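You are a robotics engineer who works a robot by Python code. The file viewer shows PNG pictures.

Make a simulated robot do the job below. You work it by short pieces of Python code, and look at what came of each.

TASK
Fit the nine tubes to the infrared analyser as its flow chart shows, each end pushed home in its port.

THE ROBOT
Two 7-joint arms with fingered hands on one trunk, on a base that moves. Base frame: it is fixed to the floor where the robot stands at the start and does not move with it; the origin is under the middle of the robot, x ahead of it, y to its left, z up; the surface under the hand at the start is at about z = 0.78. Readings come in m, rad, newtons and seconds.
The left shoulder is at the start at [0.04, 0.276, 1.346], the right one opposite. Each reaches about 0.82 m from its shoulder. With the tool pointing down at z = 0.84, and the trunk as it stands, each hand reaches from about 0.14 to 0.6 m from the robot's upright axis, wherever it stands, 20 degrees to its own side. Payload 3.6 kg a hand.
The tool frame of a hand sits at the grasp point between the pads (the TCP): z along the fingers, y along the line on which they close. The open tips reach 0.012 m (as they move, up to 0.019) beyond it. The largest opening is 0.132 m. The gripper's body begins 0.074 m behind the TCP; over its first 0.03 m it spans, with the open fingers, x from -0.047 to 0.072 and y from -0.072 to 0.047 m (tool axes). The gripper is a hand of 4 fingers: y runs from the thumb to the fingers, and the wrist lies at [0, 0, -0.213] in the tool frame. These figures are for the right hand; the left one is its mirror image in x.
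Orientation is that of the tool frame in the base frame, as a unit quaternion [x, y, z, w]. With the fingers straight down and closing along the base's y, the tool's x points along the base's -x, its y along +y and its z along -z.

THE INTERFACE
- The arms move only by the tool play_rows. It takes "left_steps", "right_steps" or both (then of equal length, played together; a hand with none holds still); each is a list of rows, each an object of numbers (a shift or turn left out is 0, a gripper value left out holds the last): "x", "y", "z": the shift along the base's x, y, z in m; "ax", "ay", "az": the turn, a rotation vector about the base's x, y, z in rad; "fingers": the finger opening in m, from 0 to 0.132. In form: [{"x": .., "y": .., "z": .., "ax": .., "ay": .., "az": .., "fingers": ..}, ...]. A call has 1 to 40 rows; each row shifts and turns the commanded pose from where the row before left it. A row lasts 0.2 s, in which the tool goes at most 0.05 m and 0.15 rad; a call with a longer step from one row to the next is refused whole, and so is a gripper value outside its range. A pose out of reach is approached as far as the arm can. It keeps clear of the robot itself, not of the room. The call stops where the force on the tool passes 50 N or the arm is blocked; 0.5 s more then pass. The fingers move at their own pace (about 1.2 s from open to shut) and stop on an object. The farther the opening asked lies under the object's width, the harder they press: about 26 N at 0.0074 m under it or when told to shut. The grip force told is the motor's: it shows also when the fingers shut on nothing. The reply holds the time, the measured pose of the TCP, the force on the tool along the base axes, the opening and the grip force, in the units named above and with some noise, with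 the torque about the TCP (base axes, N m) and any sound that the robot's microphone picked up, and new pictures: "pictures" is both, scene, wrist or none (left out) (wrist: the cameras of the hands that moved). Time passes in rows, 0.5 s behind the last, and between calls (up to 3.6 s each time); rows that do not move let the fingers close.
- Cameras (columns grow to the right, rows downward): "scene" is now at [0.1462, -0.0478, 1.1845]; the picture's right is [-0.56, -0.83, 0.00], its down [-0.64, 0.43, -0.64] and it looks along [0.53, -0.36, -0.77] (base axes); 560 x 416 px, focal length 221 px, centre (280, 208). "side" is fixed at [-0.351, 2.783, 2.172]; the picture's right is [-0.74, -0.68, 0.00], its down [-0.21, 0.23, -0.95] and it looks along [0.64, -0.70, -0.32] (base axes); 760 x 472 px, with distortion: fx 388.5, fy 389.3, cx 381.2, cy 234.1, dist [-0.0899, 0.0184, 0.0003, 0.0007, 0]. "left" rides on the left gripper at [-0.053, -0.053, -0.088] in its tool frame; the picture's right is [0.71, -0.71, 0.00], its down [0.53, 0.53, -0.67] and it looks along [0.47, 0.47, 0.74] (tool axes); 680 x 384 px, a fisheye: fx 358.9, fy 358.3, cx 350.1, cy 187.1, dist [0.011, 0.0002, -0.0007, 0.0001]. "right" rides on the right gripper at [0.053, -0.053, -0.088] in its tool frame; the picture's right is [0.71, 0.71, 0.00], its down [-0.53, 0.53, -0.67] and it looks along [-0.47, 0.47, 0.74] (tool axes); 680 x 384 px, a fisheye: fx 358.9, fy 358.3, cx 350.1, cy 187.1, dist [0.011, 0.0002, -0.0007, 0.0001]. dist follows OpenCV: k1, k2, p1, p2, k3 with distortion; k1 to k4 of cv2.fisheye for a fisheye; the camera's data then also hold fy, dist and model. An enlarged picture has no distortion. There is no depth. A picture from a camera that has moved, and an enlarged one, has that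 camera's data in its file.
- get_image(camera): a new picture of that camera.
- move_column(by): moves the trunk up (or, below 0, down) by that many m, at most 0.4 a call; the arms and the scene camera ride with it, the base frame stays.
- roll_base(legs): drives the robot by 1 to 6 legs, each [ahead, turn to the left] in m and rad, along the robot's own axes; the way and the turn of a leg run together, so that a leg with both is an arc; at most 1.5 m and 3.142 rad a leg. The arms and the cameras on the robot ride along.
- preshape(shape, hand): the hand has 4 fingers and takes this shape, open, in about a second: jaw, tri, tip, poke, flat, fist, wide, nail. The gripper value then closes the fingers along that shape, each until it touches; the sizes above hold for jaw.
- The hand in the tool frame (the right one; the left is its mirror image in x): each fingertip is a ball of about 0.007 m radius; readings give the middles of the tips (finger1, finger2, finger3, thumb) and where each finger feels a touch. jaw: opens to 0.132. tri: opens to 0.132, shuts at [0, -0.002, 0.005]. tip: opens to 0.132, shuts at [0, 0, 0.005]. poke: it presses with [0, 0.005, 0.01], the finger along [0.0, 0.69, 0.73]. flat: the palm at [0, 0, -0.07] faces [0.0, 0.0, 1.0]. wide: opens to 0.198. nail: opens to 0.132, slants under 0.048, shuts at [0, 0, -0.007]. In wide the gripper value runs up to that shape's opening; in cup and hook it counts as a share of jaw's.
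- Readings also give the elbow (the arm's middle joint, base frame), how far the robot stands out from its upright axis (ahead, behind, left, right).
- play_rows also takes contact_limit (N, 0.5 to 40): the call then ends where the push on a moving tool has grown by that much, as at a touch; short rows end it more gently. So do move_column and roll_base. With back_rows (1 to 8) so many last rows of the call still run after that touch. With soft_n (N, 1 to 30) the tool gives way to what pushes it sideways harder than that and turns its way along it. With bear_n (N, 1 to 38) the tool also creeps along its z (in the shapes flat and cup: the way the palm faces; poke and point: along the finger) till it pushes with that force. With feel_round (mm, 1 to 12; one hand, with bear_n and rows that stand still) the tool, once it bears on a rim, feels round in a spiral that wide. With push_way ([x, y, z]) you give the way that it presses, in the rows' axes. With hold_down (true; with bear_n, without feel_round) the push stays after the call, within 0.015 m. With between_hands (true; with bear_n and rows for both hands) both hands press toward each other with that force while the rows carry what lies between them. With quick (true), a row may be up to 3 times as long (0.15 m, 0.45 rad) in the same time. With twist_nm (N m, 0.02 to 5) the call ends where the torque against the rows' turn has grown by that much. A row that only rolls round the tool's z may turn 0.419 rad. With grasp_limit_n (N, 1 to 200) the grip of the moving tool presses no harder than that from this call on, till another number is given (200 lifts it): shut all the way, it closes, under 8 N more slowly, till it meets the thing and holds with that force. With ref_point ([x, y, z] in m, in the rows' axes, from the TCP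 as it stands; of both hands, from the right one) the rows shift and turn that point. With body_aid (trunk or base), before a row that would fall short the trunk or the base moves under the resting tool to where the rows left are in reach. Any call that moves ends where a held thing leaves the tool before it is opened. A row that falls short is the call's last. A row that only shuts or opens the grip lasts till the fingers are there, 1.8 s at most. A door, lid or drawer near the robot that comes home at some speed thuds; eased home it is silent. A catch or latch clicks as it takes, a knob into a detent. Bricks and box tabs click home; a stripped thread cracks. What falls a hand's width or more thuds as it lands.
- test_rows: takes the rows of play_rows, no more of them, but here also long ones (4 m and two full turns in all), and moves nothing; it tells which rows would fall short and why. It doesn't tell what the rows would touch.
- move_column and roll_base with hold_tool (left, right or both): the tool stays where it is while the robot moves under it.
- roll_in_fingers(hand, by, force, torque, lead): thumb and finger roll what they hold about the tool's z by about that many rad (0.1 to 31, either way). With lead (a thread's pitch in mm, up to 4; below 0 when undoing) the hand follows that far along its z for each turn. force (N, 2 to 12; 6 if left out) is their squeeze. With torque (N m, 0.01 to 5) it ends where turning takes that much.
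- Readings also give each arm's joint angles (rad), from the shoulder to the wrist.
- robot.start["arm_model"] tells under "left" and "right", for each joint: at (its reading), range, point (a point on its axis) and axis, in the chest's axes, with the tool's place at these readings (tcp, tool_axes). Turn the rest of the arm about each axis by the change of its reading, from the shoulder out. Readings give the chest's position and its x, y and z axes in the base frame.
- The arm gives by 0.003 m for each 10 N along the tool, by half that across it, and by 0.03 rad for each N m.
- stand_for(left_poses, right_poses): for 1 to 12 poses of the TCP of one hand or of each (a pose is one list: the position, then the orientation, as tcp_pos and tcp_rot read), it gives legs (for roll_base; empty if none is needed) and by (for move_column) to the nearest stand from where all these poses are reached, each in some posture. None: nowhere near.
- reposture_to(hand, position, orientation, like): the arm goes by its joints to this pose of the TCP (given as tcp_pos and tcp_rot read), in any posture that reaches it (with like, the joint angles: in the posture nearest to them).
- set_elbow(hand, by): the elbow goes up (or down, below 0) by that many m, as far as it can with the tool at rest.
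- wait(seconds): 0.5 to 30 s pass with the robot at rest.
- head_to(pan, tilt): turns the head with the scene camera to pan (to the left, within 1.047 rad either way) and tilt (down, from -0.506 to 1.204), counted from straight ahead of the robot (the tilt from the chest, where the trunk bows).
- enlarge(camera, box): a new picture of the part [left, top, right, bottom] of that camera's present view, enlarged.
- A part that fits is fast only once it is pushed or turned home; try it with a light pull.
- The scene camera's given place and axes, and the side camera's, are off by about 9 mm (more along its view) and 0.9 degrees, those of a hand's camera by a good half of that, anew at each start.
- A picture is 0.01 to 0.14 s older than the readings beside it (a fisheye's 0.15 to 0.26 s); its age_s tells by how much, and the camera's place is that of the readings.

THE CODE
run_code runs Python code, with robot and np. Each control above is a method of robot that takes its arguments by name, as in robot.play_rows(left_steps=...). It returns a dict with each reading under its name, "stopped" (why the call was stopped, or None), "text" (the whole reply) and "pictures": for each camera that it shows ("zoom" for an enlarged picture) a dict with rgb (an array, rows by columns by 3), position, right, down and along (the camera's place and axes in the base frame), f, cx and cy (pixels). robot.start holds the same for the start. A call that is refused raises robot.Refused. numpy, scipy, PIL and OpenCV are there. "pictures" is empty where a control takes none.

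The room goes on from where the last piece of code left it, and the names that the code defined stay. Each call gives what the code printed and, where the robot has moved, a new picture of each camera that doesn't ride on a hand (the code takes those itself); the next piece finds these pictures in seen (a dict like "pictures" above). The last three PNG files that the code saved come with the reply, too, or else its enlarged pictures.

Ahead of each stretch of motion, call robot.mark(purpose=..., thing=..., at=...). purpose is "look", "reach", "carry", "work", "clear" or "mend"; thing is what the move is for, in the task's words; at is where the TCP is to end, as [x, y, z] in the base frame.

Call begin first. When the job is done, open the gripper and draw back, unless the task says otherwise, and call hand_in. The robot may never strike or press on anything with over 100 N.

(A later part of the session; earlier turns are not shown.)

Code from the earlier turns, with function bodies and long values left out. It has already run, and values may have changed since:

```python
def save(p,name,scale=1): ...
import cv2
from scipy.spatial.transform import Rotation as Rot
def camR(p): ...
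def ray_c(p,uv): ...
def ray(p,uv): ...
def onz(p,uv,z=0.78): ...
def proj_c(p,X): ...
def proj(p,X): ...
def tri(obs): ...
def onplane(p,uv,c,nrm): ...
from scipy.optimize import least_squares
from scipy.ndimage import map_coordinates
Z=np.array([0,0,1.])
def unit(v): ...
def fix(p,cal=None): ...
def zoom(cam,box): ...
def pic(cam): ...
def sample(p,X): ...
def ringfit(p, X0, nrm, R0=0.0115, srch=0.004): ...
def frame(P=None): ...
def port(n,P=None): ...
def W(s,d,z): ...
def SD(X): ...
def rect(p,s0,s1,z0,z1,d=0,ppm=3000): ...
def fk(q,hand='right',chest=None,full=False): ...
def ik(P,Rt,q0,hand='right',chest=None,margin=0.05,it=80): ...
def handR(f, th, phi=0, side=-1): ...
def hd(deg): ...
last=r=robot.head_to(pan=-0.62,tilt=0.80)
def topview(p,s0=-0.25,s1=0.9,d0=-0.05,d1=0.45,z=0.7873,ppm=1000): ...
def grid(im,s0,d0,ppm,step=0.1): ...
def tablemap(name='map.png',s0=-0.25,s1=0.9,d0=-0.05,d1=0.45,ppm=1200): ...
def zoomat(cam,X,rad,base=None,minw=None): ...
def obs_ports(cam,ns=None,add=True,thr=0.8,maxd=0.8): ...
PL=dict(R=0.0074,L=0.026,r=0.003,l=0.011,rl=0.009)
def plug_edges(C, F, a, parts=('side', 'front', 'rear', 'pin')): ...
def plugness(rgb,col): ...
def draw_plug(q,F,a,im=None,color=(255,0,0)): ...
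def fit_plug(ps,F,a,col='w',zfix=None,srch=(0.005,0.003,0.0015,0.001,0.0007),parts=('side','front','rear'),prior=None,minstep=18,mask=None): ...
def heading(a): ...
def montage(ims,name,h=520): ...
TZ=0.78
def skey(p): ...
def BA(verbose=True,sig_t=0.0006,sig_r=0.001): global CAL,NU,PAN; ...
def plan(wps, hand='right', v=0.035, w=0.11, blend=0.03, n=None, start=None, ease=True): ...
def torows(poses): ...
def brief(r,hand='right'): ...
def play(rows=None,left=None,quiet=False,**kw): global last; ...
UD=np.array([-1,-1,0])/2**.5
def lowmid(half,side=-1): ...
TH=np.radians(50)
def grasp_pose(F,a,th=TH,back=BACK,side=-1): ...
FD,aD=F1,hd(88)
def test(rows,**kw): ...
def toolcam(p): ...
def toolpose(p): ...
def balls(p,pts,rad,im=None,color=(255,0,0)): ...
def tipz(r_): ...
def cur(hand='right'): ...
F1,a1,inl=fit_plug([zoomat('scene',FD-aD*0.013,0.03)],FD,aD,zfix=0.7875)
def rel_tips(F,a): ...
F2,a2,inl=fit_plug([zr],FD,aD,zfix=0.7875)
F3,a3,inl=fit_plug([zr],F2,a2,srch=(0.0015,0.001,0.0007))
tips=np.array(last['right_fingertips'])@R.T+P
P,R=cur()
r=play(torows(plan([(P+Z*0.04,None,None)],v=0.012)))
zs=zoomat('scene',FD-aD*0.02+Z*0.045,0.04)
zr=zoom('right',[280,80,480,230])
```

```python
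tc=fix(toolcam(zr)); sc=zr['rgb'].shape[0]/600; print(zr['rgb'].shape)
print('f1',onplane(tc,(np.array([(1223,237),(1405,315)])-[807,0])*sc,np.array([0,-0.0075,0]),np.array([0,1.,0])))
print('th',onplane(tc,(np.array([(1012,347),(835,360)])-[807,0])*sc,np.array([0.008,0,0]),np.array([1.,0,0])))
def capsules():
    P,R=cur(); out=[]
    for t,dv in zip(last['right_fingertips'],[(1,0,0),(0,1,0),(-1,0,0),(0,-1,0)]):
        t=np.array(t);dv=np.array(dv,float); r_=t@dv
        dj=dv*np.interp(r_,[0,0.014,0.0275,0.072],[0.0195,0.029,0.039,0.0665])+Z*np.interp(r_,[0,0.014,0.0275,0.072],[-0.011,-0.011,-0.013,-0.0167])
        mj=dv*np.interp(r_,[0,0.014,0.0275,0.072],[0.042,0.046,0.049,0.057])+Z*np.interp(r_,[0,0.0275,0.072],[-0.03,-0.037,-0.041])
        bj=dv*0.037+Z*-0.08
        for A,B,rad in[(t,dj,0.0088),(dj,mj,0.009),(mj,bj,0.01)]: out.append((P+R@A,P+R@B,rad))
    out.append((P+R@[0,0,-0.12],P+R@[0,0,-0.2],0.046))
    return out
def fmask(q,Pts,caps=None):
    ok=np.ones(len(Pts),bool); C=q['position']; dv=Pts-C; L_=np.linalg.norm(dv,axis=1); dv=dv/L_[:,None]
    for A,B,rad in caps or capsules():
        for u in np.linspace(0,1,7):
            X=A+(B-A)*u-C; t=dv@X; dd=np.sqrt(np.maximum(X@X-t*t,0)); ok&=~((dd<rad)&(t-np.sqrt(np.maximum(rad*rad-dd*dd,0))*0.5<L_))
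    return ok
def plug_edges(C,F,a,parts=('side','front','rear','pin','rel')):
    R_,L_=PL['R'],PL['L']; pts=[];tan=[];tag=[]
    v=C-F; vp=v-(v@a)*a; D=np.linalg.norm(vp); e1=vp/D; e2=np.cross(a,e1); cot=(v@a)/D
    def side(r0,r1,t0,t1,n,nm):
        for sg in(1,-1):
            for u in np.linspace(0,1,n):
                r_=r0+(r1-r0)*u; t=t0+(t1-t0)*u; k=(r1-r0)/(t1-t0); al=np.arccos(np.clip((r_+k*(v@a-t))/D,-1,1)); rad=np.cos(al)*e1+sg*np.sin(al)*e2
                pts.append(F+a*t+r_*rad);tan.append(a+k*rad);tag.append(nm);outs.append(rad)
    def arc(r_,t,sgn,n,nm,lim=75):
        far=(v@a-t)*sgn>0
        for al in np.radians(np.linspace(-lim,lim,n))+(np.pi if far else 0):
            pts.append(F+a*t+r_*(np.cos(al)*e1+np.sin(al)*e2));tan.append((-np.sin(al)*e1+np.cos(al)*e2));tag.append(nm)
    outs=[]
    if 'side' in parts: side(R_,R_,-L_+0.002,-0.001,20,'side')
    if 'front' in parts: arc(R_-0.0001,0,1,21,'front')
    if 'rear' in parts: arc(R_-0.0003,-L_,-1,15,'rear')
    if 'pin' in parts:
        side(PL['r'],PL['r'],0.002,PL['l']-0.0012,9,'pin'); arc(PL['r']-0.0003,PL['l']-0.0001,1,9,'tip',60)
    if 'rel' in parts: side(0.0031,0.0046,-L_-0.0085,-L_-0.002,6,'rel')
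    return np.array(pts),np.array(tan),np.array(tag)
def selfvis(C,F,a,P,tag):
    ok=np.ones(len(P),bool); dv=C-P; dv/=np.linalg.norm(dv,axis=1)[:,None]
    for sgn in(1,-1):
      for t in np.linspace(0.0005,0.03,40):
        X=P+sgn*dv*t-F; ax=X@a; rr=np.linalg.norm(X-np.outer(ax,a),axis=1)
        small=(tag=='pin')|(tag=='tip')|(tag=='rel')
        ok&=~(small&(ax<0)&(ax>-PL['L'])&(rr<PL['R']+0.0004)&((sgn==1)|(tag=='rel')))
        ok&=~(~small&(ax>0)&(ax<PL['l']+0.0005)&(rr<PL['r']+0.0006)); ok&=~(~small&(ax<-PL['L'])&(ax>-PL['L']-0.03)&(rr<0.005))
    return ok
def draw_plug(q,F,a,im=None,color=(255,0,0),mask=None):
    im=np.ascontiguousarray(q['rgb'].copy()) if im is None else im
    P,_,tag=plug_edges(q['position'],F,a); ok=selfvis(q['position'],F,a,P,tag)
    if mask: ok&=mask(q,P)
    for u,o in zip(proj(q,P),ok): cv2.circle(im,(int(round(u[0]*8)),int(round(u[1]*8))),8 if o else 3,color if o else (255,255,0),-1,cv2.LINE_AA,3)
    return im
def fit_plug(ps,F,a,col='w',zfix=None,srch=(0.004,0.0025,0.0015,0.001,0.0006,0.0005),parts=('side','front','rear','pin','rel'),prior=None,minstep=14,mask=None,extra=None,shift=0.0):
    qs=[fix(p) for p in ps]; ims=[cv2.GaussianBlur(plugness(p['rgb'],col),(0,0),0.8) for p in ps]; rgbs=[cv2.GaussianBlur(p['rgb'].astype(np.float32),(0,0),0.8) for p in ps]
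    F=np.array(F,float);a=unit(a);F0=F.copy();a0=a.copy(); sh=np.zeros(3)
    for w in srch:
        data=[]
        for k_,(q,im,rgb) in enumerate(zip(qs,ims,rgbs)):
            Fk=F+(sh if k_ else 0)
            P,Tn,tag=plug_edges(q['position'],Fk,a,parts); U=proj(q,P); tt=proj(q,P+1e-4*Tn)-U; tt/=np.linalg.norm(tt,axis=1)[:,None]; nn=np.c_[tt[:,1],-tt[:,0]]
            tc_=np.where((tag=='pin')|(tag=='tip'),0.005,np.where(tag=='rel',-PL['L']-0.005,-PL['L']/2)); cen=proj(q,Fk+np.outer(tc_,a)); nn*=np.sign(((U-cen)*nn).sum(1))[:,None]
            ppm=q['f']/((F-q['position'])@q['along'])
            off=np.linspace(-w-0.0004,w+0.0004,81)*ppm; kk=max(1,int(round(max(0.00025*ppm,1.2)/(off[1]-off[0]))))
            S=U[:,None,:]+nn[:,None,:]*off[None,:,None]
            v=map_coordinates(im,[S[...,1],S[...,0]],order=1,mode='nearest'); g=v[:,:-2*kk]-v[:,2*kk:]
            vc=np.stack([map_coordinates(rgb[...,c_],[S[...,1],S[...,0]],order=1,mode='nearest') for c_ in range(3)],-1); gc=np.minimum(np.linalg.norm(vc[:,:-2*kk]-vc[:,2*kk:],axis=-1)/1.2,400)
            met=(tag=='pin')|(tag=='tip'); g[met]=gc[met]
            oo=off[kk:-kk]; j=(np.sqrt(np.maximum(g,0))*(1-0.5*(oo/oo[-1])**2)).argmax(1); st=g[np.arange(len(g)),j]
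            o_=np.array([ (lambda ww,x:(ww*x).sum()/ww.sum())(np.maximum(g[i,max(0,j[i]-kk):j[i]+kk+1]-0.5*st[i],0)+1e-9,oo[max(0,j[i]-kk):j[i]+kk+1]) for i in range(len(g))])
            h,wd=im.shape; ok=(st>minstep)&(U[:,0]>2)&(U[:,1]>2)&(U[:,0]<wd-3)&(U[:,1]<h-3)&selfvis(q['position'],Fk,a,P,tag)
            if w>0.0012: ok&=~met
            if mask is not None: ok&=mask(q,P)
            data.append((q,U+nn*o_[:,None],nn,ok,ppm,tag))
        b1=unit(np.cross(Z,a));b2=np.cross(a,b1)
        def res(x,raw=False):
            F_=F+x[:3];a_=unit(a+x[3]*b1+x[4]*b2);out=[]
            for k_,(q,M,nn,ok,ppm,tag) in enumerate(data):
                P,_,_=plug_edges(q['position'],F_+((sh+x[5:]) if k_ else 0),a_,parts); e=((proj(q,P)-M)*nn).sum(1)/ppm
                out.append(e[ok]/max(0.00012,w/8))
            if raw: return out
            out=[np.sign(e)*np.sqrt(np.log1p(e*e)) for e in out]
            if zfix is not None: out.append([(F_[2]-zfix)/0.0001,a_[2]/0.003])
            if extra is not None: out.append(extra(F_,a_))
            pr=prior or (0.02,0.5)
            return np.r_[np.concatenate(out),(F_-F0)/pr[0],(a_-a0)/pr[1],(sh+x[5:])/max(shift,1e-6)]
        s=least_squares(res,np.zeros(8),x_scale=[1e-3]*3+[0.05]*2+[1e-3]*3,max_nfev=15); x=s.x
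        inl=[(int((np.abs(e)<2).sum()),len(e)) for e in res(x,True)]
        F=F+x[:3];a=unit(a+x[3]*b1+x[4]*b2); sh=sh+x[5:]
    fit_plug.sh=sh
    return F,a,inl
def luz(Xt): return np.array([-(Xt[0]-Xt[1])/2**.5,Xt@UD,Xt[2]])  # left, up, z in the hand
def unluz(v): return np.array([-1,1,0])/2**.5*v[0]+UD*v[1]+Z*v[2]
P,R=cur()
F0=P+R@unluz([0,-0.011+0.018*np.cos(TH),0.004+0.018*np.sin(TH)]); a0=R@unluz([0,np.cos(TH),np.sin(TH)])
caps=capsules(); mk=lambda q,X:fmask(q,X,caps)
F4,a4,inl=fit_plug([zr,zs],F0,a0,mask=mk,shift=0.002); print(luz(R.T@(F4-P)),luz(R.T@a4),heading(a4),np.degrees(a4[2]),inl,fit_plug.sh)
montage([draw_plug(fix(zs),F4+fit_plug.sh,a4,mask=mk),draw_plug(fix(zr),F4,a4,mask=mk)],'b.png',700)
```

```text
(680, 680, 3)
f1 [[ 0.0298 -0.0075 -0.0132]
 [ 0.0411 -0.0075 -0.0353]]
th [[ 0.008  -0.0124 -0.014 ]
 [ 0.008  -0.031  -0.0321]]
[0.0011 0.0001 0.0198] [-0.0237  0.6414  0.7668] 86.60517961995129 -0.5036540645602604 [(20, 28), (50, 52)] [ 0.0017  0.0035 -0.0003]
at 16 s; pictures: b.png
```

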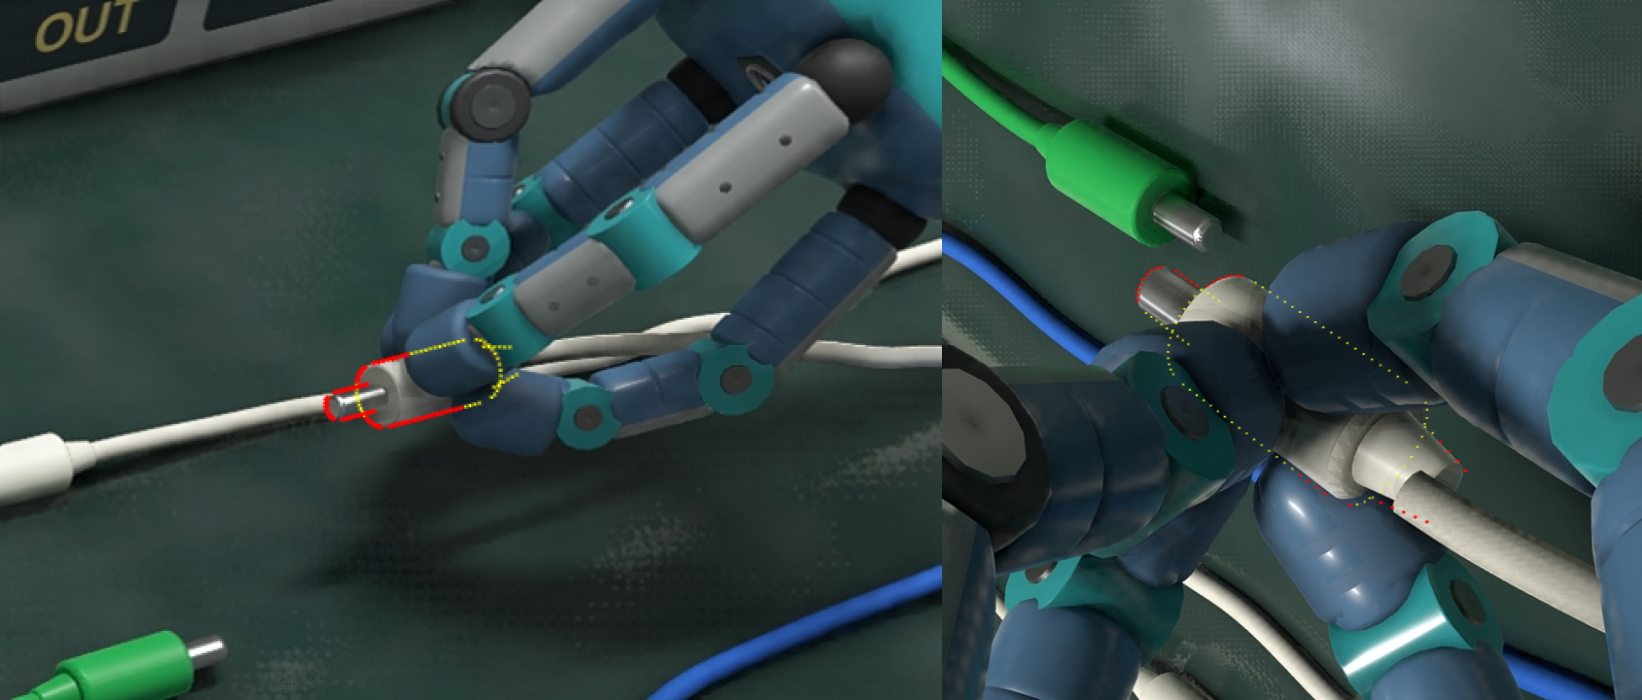

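```python
def hand_for(Ft,at,Fw,phi,aw=None):
    aw=frame()[1] if aw is None else aw
    lt=unluz([1,0,0])*SIDE*-1; lt=unit(lt-(lt@at)*at); Bt=np.c_[at,lt,np.cross(at,lt)]
    lw=unit(np.cross(Z,aw)); Bw=Rot.from_rotvec(aw*phi).as_matrix()@np.c_[aw,lw,np.cross(aw,lw)]
    R=Bw@Bt.T; return Fw-R@Ft,R
SIDE=-1
Ft,at=R.T@(F4-P),R.T@a4
N_=frame()[1]; PHI=np.radians(-35)
Pt,Rt=hand_for(Ft,at,port('wasteI')-N_*(0.011+0.03),PHI); print(SD(Pt),SD(Pt-Rt[:,2]*0.213))
Pm,Rm=hand_for(Ft,at,W(0.45,0.10,0.845),0,hd(25))
rows=torows(plan([(Pm,Rm,None),(Pt,Rt,None)],blend=0.05)); print(len(rows),test(rows))
```

```text
[0.5103 0.0562 0.8403] [0.4351 0.2196 0.9545]
18 every row is in reach
at 16 s; pictures: scene, side
```

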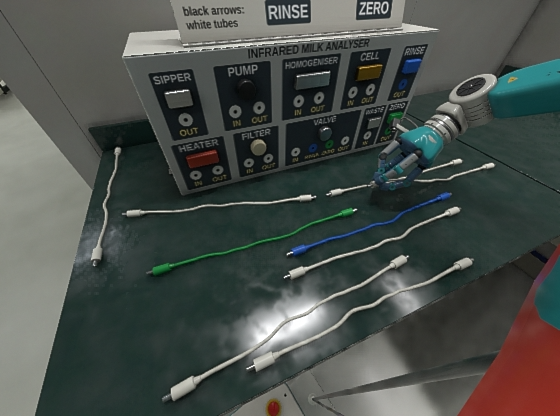

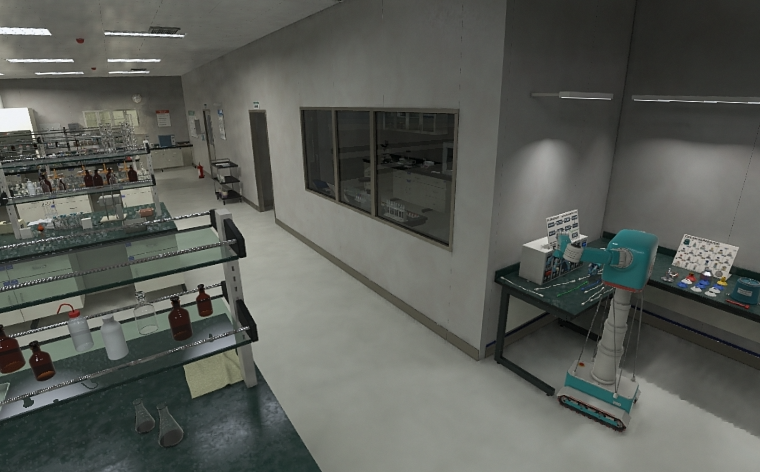

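```python
SPH=[('cam',[0.058,-0.058,-0.097],0.022),('palm',[0,0,-0.112],0.048),('wrist',[0,0,-0.16],0.042),('joint',[0,0,-0.213],0.055),('goose',[0.05,-0.05,-0.14],0.012)]+[('kn%d'%i,list(np.array(v)*0.045+[0,0,-0.036]),0.01) for i,v in enumerate([(1,0,0),(0,1,0),(-1,0,0),(0,-1,0)])]
def clear(poses):
    bp=(9,'');bt=(9,'')
    for i,(P,R,g) in enumerate(poses):
        for nm,c_,rad in SPH:
            s,d,z=SD(P+R@np.array(c_)); dp=np.linalg.norm([max(0,-s,s-0.63),max(0,d),max(0,z-1.3 if 0.05<s<0.58 else z-1.06)])-rad
            bp=min(bp,(round(float(dp),3),nm,i)); bt=min(bt,(round(float(z-rad-TZ),3),nm,i))
    return 'panel',bp,'table',bt
poses=plan([(Pm,Rm,None)]); print(clear(poses))
robot.mark(purpose='carry',thing='white tube to WASTE IN',at=Pt.tolist())
r=play(torows(poses))
print(obs_ports('right',maxd=0.55)); BA()
save(pic('right'),'a.png',1.5)
```

```text
('panel', (0.078, 'cam', 0), 'table', (0.049, 'kn0', 0))
t 18.3 stop None sdz [0.4582 0.1141 0.8568] F [0.6, 0.3, 0.9] T [0.01, 0.01, 0.01] gap 0.008 grip 25.6 q [-0.19, 1.384, -0.599, 1.754, -0.756, -0.061, -0.384]
['right_touch: [[0.0119, 0.0026, 0.0046], [0.0027, 0.0125, 0.0063], -, -]', "right joints allow a turn about the tool's z of: [6.283, -3.316]"]
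{'pumpI': ([-2.8, 0.1], np.float64(12.26)), 'pumpO': ([-2.4, 0.0], np.float64(12.27)), 'homI': ([-1.6, -0.1], np.float64(12.23)), 'homO': ([-1.3, -0.1], np.float64(12.22)), 'cellI': ([-0.7, -0.3], np.float64(12.21)), 'valI': ([-2.0, -0.8], np.float64(12.24)), 'valR': ([-1.6, -0.9], np.float64(12.23)), 'valZ': ([-1.4, -0.9], np.float64(12.22)), 'valO': ([-1.1, -1.0], np.float64(12.21))}
rms 0.21 {'x': 0.5887, 'h': -0.2192, 'zl': 0.8289, 'zu': 0.9539} [0.057  0.1519 0.2019 0.2919 0.3419 0.4318 0.4818 0.5819 0.042  0.092  0.1669 0.2169 0.2919 0.3419 0.3919 0.4419 0.5169 0.5926]
[[ 0.0004  0.0011 -0.0071 -0.0044 -0.0023 -0.0033]
 [-0.0031  0.0003 -0.0032  0.0026 -0.002  -0.004 ]]
nuis [[-0.  -0.1 -0.2  0.   0.2 -0.1]
 [-0.1  0.1 -0.1  0.   0.  -0. ]
 [-0.   0.  -0.  -0.  -0.  -0. ]
 [-0.   0.1  0.1 -0.   0.1 -0. ]
 [ 0.1  0.1  0.2 -0.  -0.1 -0. ]
 [-0.  -0.1 -0.3 -0.  -0.  -0. ]]
sd [0.0007 0.0018 0.0016 0.0016 0.0016] [0.0017 0.0014 0.0009 0.0015 0.0014 0.0012 0.0009 0.0007 0.0021 0.0012 0.0011 0.0021]
at 25 s; pictures: scene, side, a.png
```

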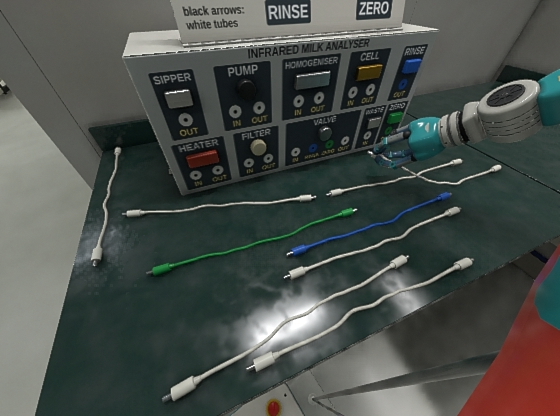

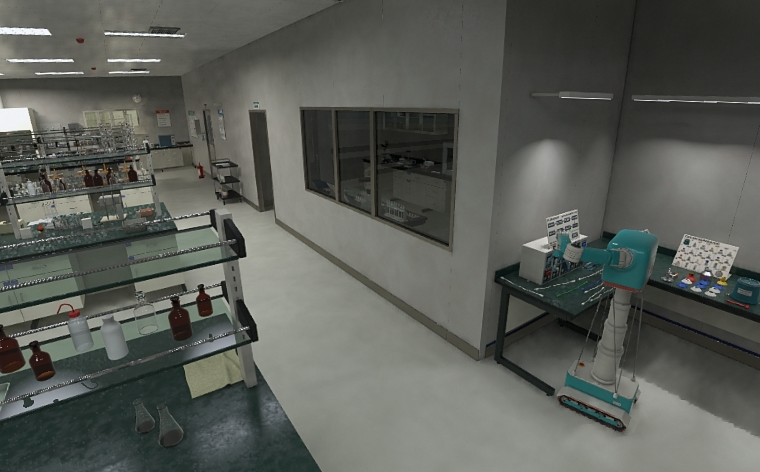

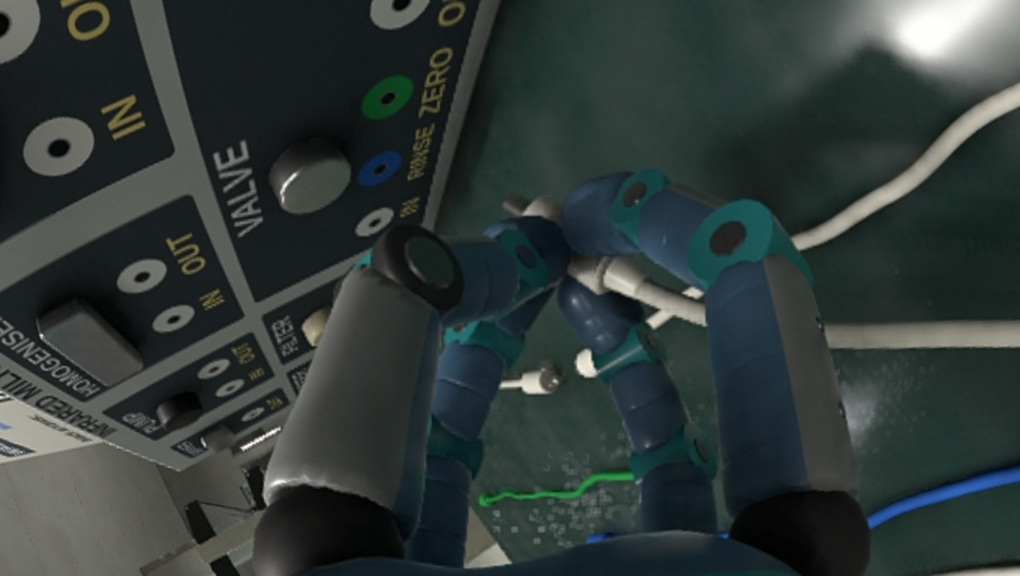

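```python
def refresh():
    # the newest camera pose stands for the tool's
    last['campose']=toolpose(pic('right'))
def inhand(col='w',use_scene=True,show=True,name='b.png'):
    global Ft,at
    zr=zoom('right',[280,80,480,230]); P,R=toolpose(zr); last['campose']=(P,R)
    caps=capsules(); mk=lambda q,X:fmask(q,X,caps); ps=[zr]
    F0,a0=P+R@Ft,R@at
    if use_scene: ps.append(zoomat('scene',F0-a0*0.01,0.035))
    def extra(F_,a_):
        Fh=luz(R.T@(F_-P)); ah=luz(R.T@a_); return [((Fh-0.02*ah)[0]-LAT0)/0.0006,ah[0]/0.08]
    F,a,inl=fit_plug(ps,F0,a0,col=col,mask=mk,shift=0.0015,extra=extra,srch=(0.0025,0.0015,0.001,0.0007,0.0005,0.0005))
    Ft,at=R.T@(F-P),R.T@a; h=luz(at)
    print('face',luz(Ft)*1000,'theta %.1f yaw %.1f'%(np.degrees(np.arctan2(h[2],h[1])),np.degrees(h[0])),inl,'shift',fit_plug.sh*1000)
    ims=[draw_plug(fix(p),F+(fit_plug.sh if i else 0),a,mask=mk) for i,p in enumerate(ps)]
    if show: montage(ims,name,700)
    return F,a,ps
LAT0=0.0
F,a,ps=inhand()
tablemap()
```

```text
face [ 1.7866 -0.2748 20.248 ] theta 50.2 yaw 2.5 [(22, 26), (32, 33)] shift [ 0.8142  0.0969 -0.5511]
at 32 s; pictures: b.png, map.png
```

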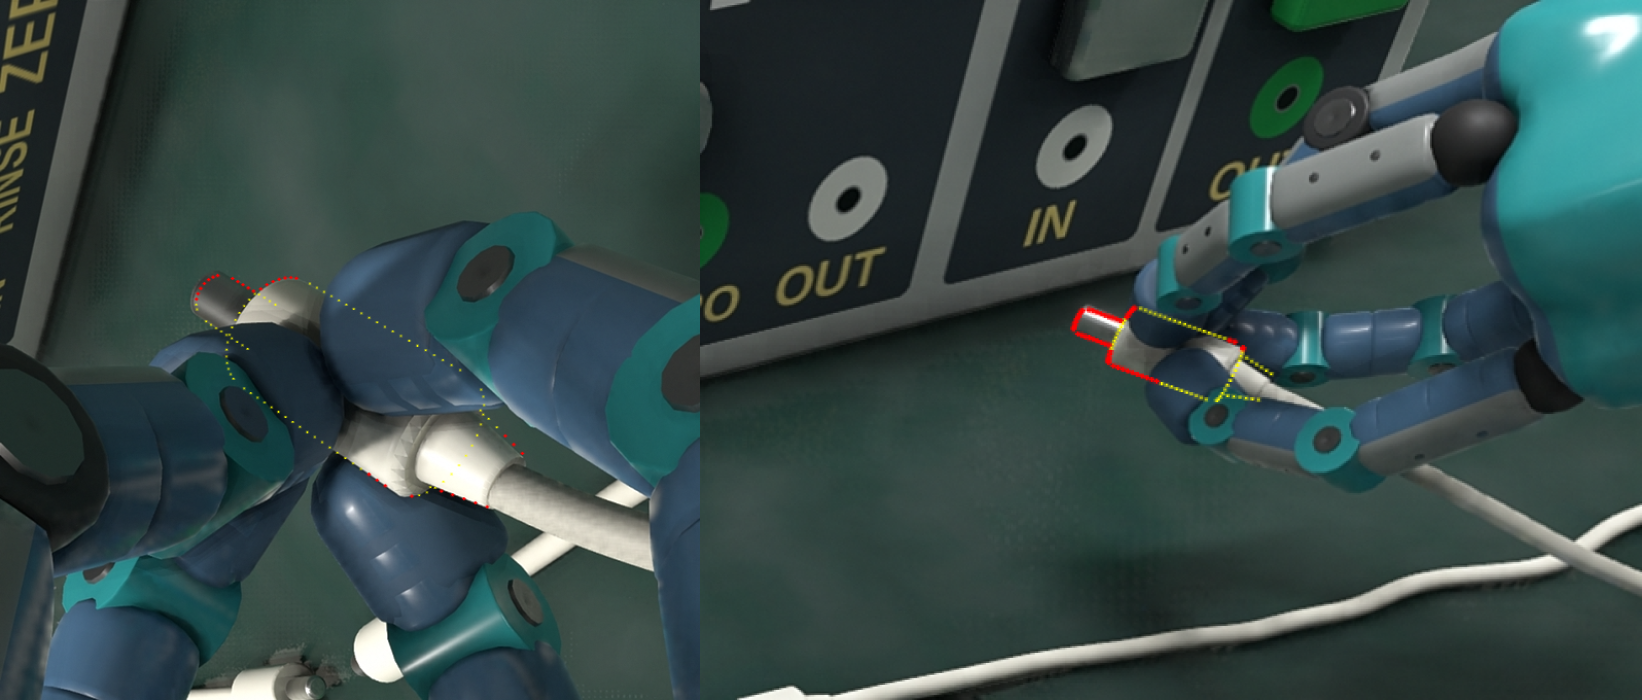

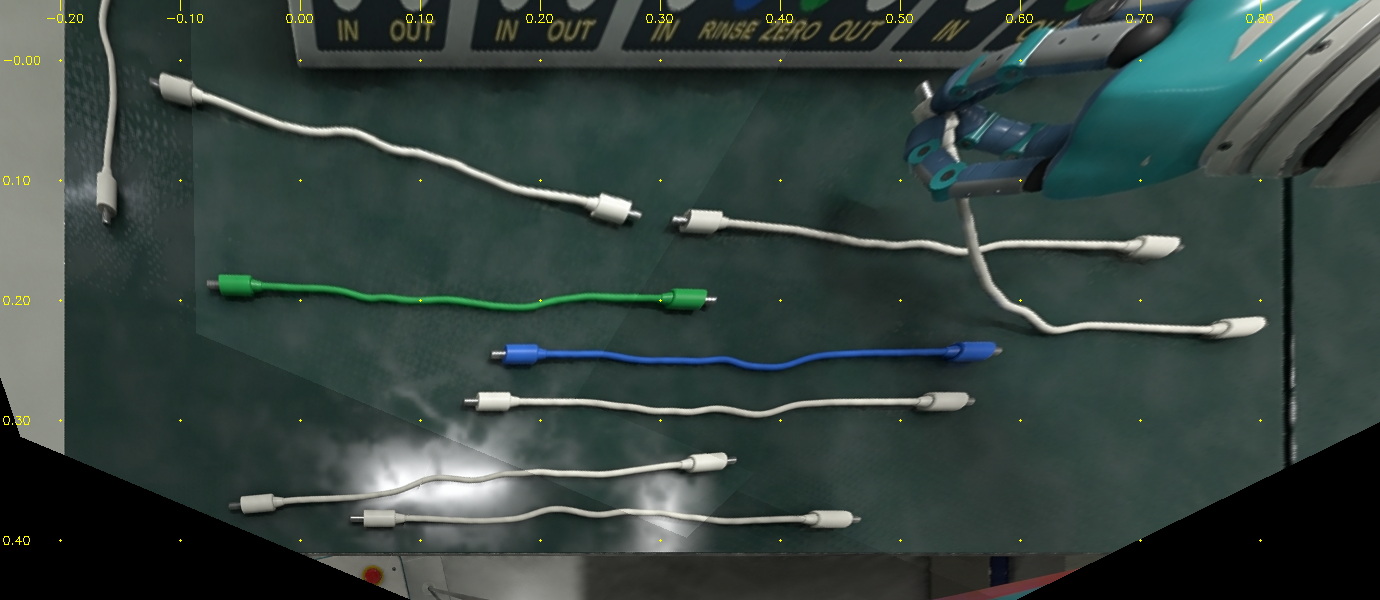

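```python
N_=frame()[1]
Pt,Rt=hand_for(Ft,at,port('wasteI')-N_*(0.011+0.012),PHI)
poses=plan([(Pt-N_*0.02+Z*0.004,Rt,None),(Pt,Rt,None)],v=0.025); print(clear(poses),test(torows(poses)))
robot.mark(purpose='carry',thing='white tube to WASTE IN',at=Pt.tolist())
r=play(torows(poses))
print(obs_ports('right',maxd=0.45,thr=0.55)); BA()
F,a,ps=inhand(use_scene=False,show=False)
print(SD(F+a*0.011)-SD(port('wasteI')),heading(a),np.degrees(a[2]))
save(pic('right'),'a.png',1.5)
montage([draw_plug(fix(ps[0]),F,a),zoomat('scene',port('wasteI')-N_*0.02,0.05)['rgb']],'b.png',700)
```

```text
('panel', (0.034, 'kn2', 10), 'table', (0.03, 'kn1', 10)) every row is in reach
t 34.2 stop None sdz [0.5098 0.0381 0.841 ] F [-0.4, 0.3, -1.4] T [0.02, 0.0, 0.02] gap 0.0081 grip 25.8 q [0.344, 1.197, -1.124, 1.639, -0.225, -1.059, -0.965]
['right_touch: [[0.012, 0.0027, 0.0059], [0.0029, 0.0123, 0.0057], -, -]', "right joints allow a turn about the tool's z of: [6.109, -2.793]"]
{'wasteI': ([3.0, -0.9], np.float64(12.14))}
rms 0.24 {'x': 0.5888, 'h': -0.22, 'zl': 0.8312, 'zu': 0.9562} [0.0597 0.1547 0.2047 0.2947 0.3447 0.4347 0.4847 0.5848 0.0447 0.0947 0.1697 0.2197 0.2947 0.3447 0.3947 0.4447 0.5197 0.5954]
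[[ 0.0027 -0.0008 -0.0077 -0.0036 -0.0019 -0.0026]
 [-0.0045  0.0002 -0.0064  0.0024 -0.002  -0.0034]]
nuis [[ 0.1  0.  -0.2  0.1  0.2 -0.1]
 [ 0.   0.   0.  -0.   0.  -0. ]
 [-0.6  0.2  0.  -0.1 -0.2 -0. ]
 [-0.1  0.1 -0.1 -0.   0.   0.1]
 [ 0.   0.1 -0.1 -0.  -0.1  0.1]
 [ 0.1 -0.2  0.1  0.   0.1 -0.2]]
sd [0.0007 0.0017 0.0009 0.0008 0.0009] [0.0012 0.0009 0.0008 0.0014 0.0014 0.0012 0.0006 0.0007 0.0011 0.0012 0.0011 0.0021]
face [ 0.1548  1.7743 18.5713] theta 44.4 yaw -0.6 [(31, 32)] shift [0. 0. 0.]
[-0.0018  0.011   0.0031] 1.1719729250129092 6.472525869134445
at 36 s; pictures: scene, side, a.png, b.png
```

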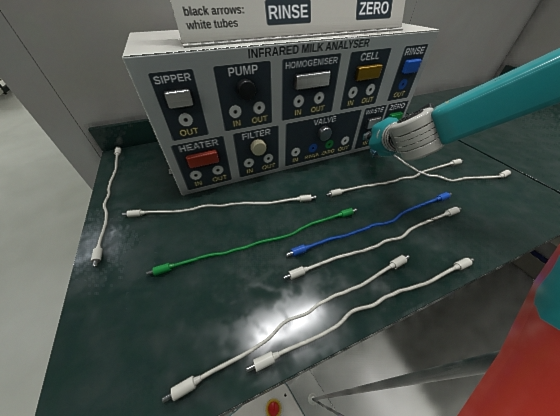

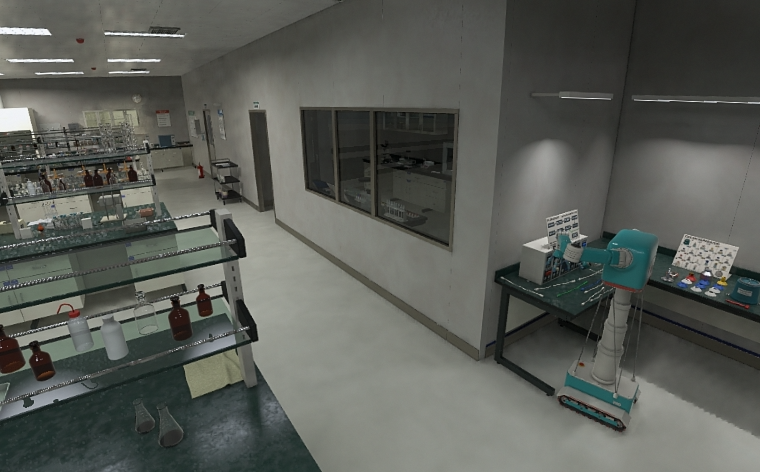

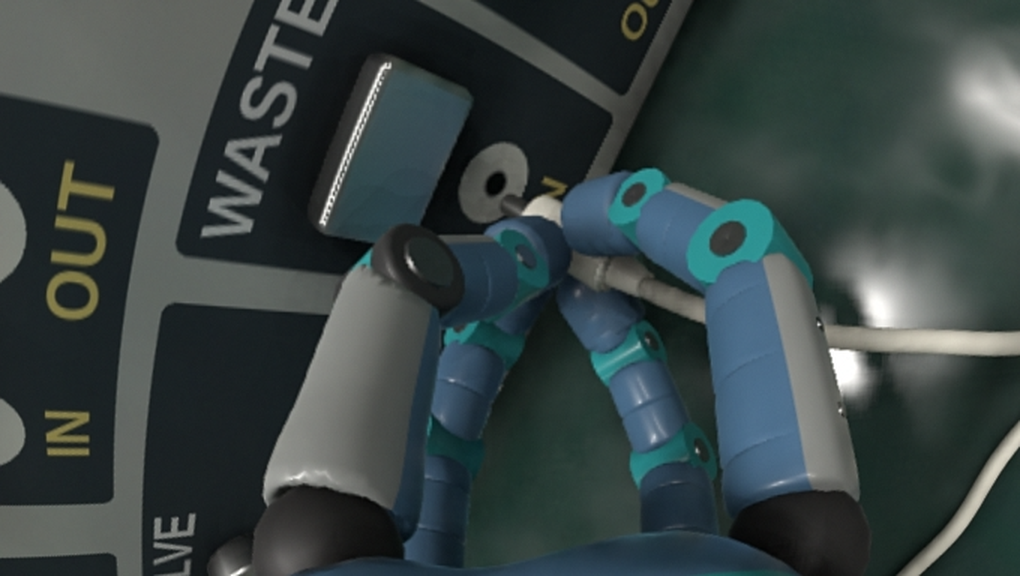

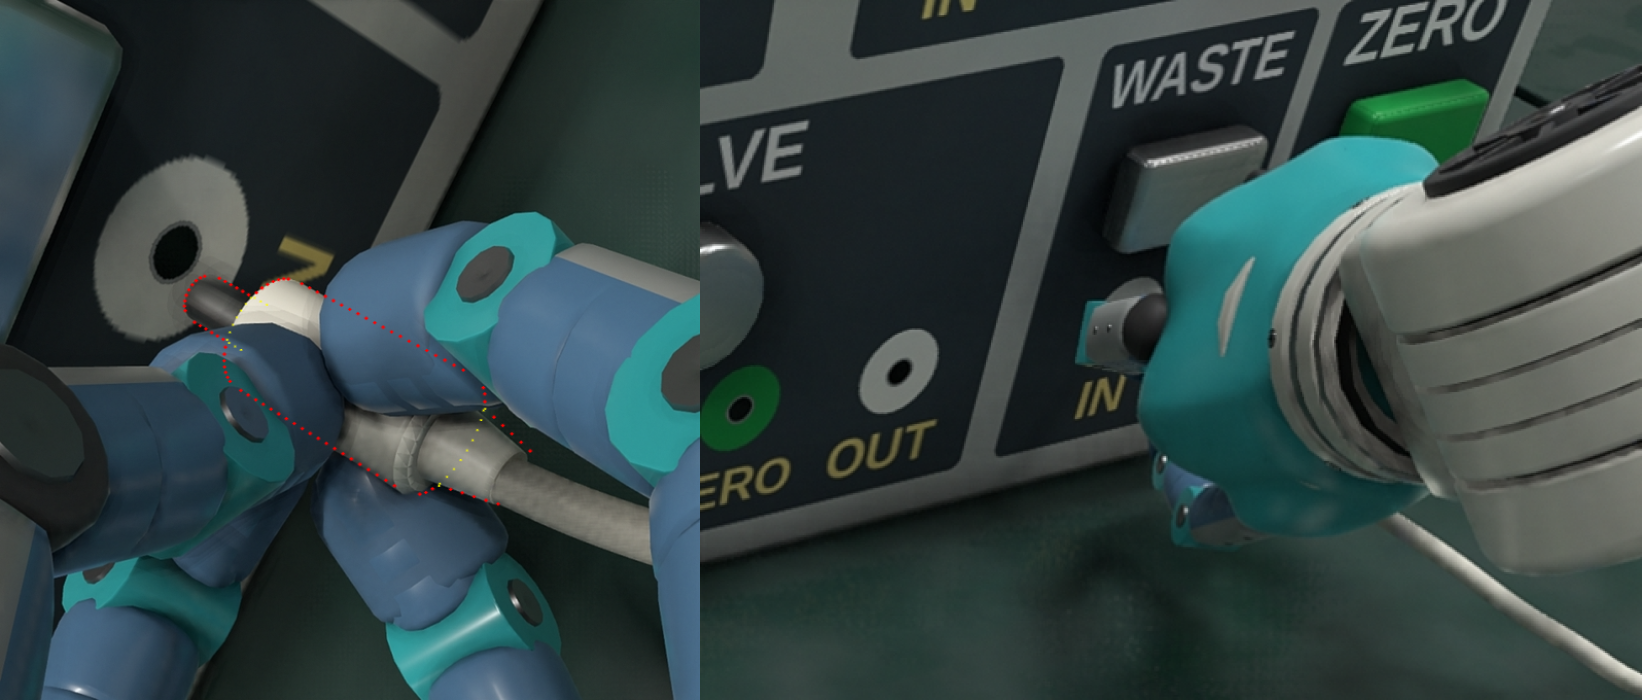

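```python
P_,R_=toolpose(zr)
Fx,ax,inl=fit_plug([zr,zs],F4,a4,mask=lambda q,X:fmask(q,X,caps),shift=0.001); h=luz(R_.T@ax)
print(luz(R_.T@(Fx-P_))*1000,np.degrees(np.arctan2(h[2],h[1])),np.degrees(h[0]),inl,fit_plug.sh*1000)
montage([draw_plug(fix(zr),Fx,ax),draw_plug(fix(zs),Fx+fit_plug.sh,ax)],'b.png',700)
zp=ps[0]; print(ringfit(fix(zp),port('wasteI'),N_,0.012)[1:], port('wasteI'))
for yaw in(-3,0,3):
  for lat in(-0.001,0,0.001):
    P,R=toolpose(zp); cp_=capsules()
    def extra(F_,a_):
        Fh=luz(R.T@(F_-P)); ah=luz(R.T@a_); return [((Fh-0.02*ah)[0]-lat)/0.00003,(ah[0]-np.radians(yaw))/0.001]
    Fx,ax,inl=fit_plug([zp],F,a,mask=lambda q,X:fmask(q,X,cp_),extra=extra,srch=(0.001,0.0007,0.0005)); h=luz(R.T@ax)
    print(yaw,lat,luz(R.T@(Fx-P))*1000,round(np.degrees(np.arctan2(h[2],h[1])),1),inl,(SD(Fx+ax*0.011)-SD(port('wasteI')))*1000)
```

```text
[-0.0081  1.0511 19.376 ] 49.85173507178127 -1.235765434829897 [(28, 36), (46, 48)] [-1.1805 -0.5214  0.2751]
(np.float64(0.012227511760963853), np.float64(0.9027777777777778), array([ 0.4753, -0.5906,  0.8306])) [ 0.4754 -0.5901  0.8312]
-3 -0.001 [-2.0404  1.3515 15.0429] 40.7 [(27, 36)] [-1.2309 14.2294  6.7458]
-3 0 [-1.0375  1.5245 16.6604] 41.5 [(27, 36)] [-1.408  12.8127  5.3467]
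-3 0.001 [-0.0387  1.5698 18.2735] 41.8 [(28, 35)] [-1.5721 11.494   3.9328]
0 -0.001 [-0.9974  1.7115 16.7898] 44.5 [(32, 34)] [-1.6054 12.4816  4.5839]
0 0 [ 0.0006  1.7863 18.3186] 44.8 [(32, 35)] [-1.8211 11.2137  3.2425]
0 0.001 [ 0.9931  1.8715 19.8253] 45.2 [(32, 32)] [-2.0327  9.9551  1.9059]
3 -0.001 [ 0.0486  1.4468 18.1881] 48.0 [(24, 34)] [-1.8867 11.4794  2.2329]
3 0 [ 1.0448  1.2847 19.6712] 48.7 [(29, 32)] [-1.9723 10.3986  0.6952]
3 0.001 [ 2.0433  1.3289 21.2025] 49.2 [(24, 27)] [-2.1514  9.1514 -0.7013]
at 36 s; pictures: b.png
```

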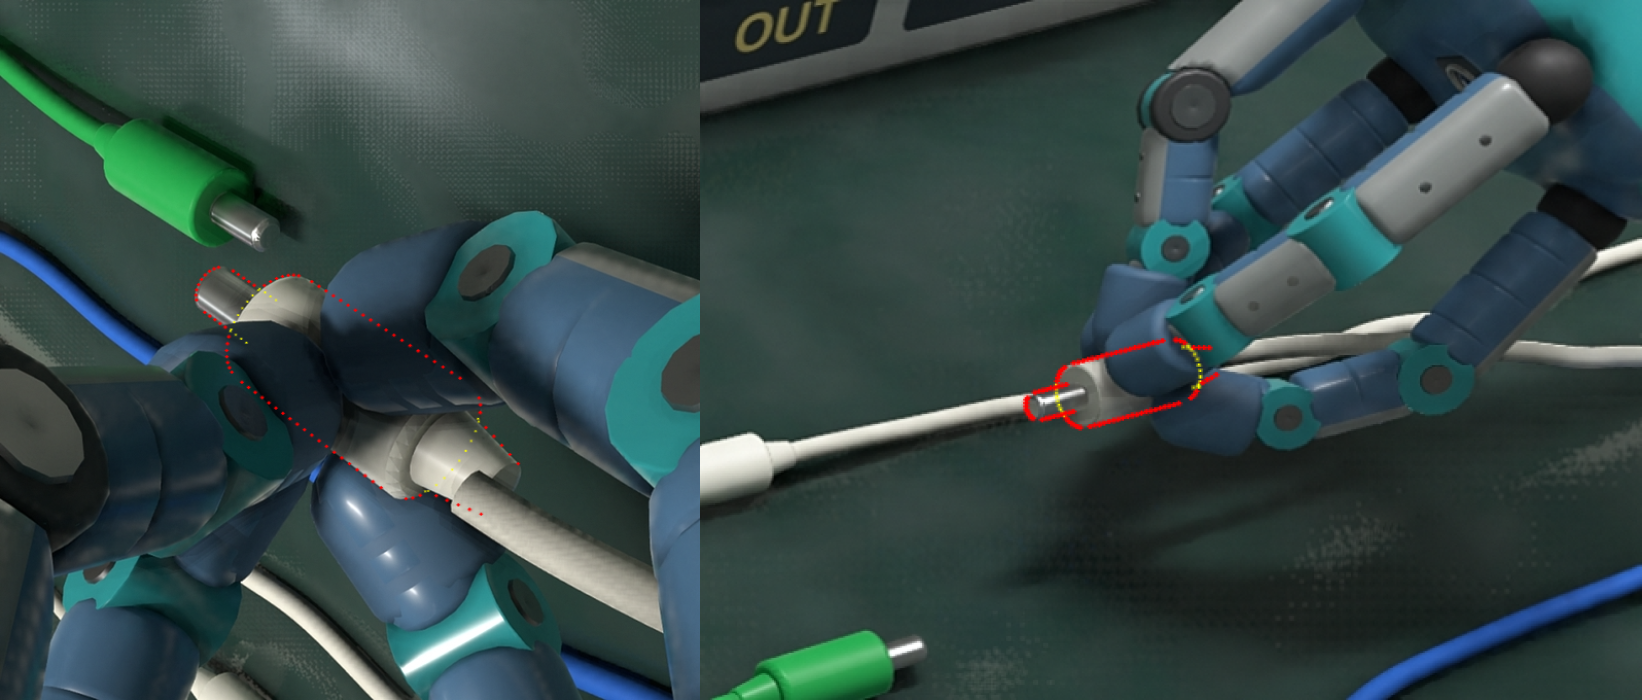

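```python
LAT0=0.0005; YAW0=0.0
def inhand(col='w',use_scene=True,show=True,name='b.png',yaw_sd=0.015):
    global Ft,at
    zr=zoom('right',[280,80,480,230]); P,R=toolpose(zr); last['campose']=(P,R)
    caps=capsules(); mk=lambda q,X:fmask(q,X,caps); ps=[zr]
    F0,a0=P+R@Ft,R@at
    if use_scene: ps.append(zoomat('scene',F0-a0*0.01,0.035))
    def extra(F_,a_):
        Fh=luz(R.T@(F_-P)); ah=luz(R.T@a_); return [((Fh-0.02*ah)[0]-LAT0)/0.0003,(ah[0]-YAW0)/yaw_sd]
    F,a,inl=fit_plug(ps,F0,a0,col=col,mask=mk,shift=0.001,extra=extra,srch=(0.0025,0.0015,0.001,0.0007,0.0005,0.0005))
    Ft,at=R.T@(F-P),R.T@a; h=luz(at)
    print('face',luz(Ft)*1000,'theta %.1f yaw %.1f'%(np.degrees(np.arctan2(h[2],h[1])),np.degrees(h[0])),inl,'shift',fit_plug.sh*1000)
    ims=[draw_plug(fix(p),F+(fit_plug.sh if i else 0),a,mask=mk) for i,p in enumerate(ps)]
    inhand.ims=ims
    if show: montage(ims,name,700)
    return F,a,ps
def port_seen(n,zp):
    # where the ring lies in this very picture (on the panel's plane)
    uv,R_,inl,c_=ringfit(fix(zp),port(n),frame()[1],0.0122,0.003)
    print('ring',(SD(c_)-SD(port(n)))[[0,2]]*1000,round(R_*1000,2),round(inl,2))
    return c_ if inl>0.45 and abs(R_-0.0122)<0.0004 else port(n)
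F,a,ps=inhand(use_scene=False,show=False)
c_=port_seen('wasteI',ps[0]); print((SD(F+a*0.011)-SD(c_))*1000)
def go_rel(Pt,Rt,**kw):
    # rows from the pose that the camera told
    P,R=last['campose']; return plan([(Pt,Rt,None)],start=(P,R),**kw)
Pt,Rt=hand_for(Ft,at,c_-N_*(0.011+0.003),PHI)
robot.mark(purpose='carry',thing='white tube to WASTE IN',at=Pt.tolist())
r=play(torows(go_rel(Pt,Rt,v=0.005,w=0.04)))
F,a,ps=inhand(use_scene=False)
c_=port_seen('wasteI',ps[0]); print((SD(F+a*0.011)-SD(c_))*1000,heading(a),np.degrees(a[2]))
```

```text
face [ 0.4451  1.7955 19.0255] theta 44.5 yaw -0.5 [(33, 34)] shift [0. 0. 0.]
ring [ 0.4776 -0.6327] 12.22 0.9
[-2.3394 10.6575  3.3779]
t 37.2 stop None sdz [0.5128 0.0297 0.8405] F [-0.1, -0.5, 0.0] T [0.01, 0.02, 0.04] gap 0.0081 grip 26.4 q [0.41, 1.21, -1.136, 1.623, -0.037, -1.033, -1.103]
['right_touch: [[0.0121, 0.0029, 0.0064], [0.003, 0.0124, 0.0059], -, -]', "right joints allow a turn about the tool's z of: [6.109, -2.793]"]
face [ 0.3571  1.829  18.9364] theta 44.1 yaw -1.0 [(27, 29)] shift [0. 0. 0.]
ring [-0.119   0.4593] 12.06 0.71
[ 0.0156  2.9058 -1.3455] -0.17829794951865097 0.6761303063448398
at 37 s; pictures: scene, side, b.png
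```

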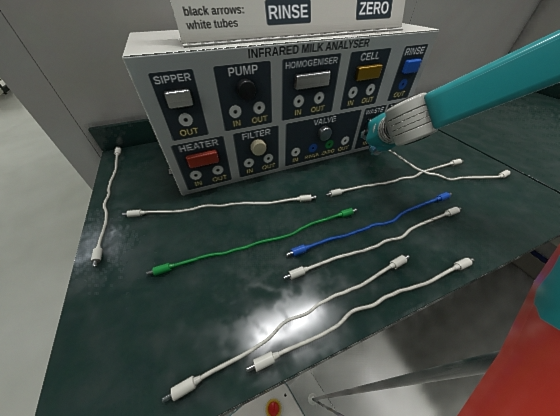

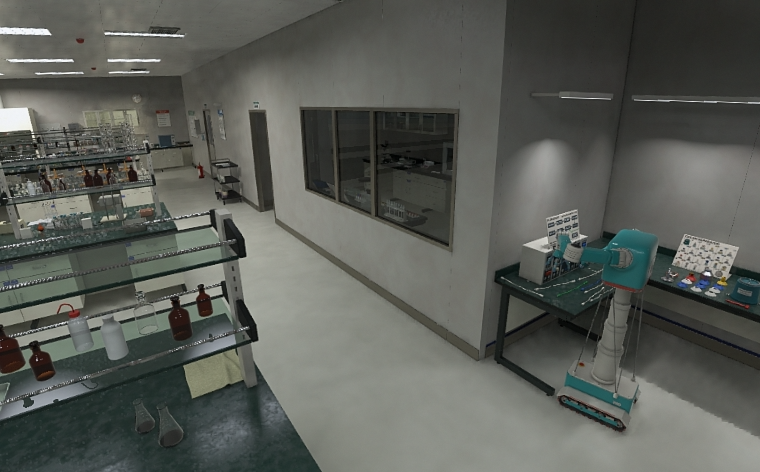

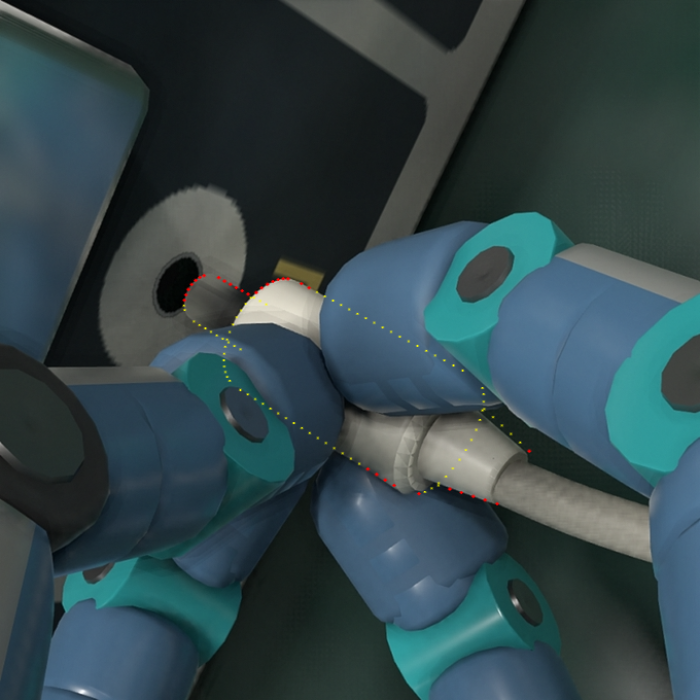

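```python
def vrow(v,**k): return dict(x=float(v[0]),y=float(v[1]),z=float(v[2]),**k)
P0=cur()[0]
rows=[vrow(N_*0.001+Z*0.0008)]+[vrow(N_*0.002)]*7
robot.mark(purpose='work',thing='white tube end into WASTE IN',at=(P0+N_*0.015).tolist())
r=play(rows,contact_limit=6); print('went',(SD(cur()[0])-SD(P0))*1000, 'Fn',np.array(r['right_ft_force'])@N_)
F,a,ps=inhand(use_scene=False)
c_=port_seen('wasteI',ps[0]); print((SD(F+a*0.011)-SD(c_))*1000,heading(a),np.degrees(a[2]))
```

```text
t 39.3 stop None sdz [0.513  0.0158 0.8419] F [-4.9, 3.1, -0.6] T [0.0, -0.1, 0.04] gap 0.0082 grip 26.3 q [0.436, 1.192, -1.134, 1.574, -0.016, -1.009, -1.126]
['right_touch: [[0.0122, 0.0033, 0.0068], [0.0032, 0.0116, 0.0056], -, [-0.0042, -0.0166, -0.0064]]', "right joints allow a turn about the tool's z of: [6.109, -2.793]"]
went [  0.642  -13.2714   1.311 ] Fn -5.456838096398141
face [ 0.9167  1.6339 19.4854] theta 45.8 yaw 0.8 [(23, 28)] shift [0. 0. 0.]
ring [1.1376 0.7703] 11.69 0.57
[ 0.6667 -9.9741 -0.885 ] 0.2683509649999962 -1.7040185107040318
at 39 s; pictures: scene, side, b.png
```

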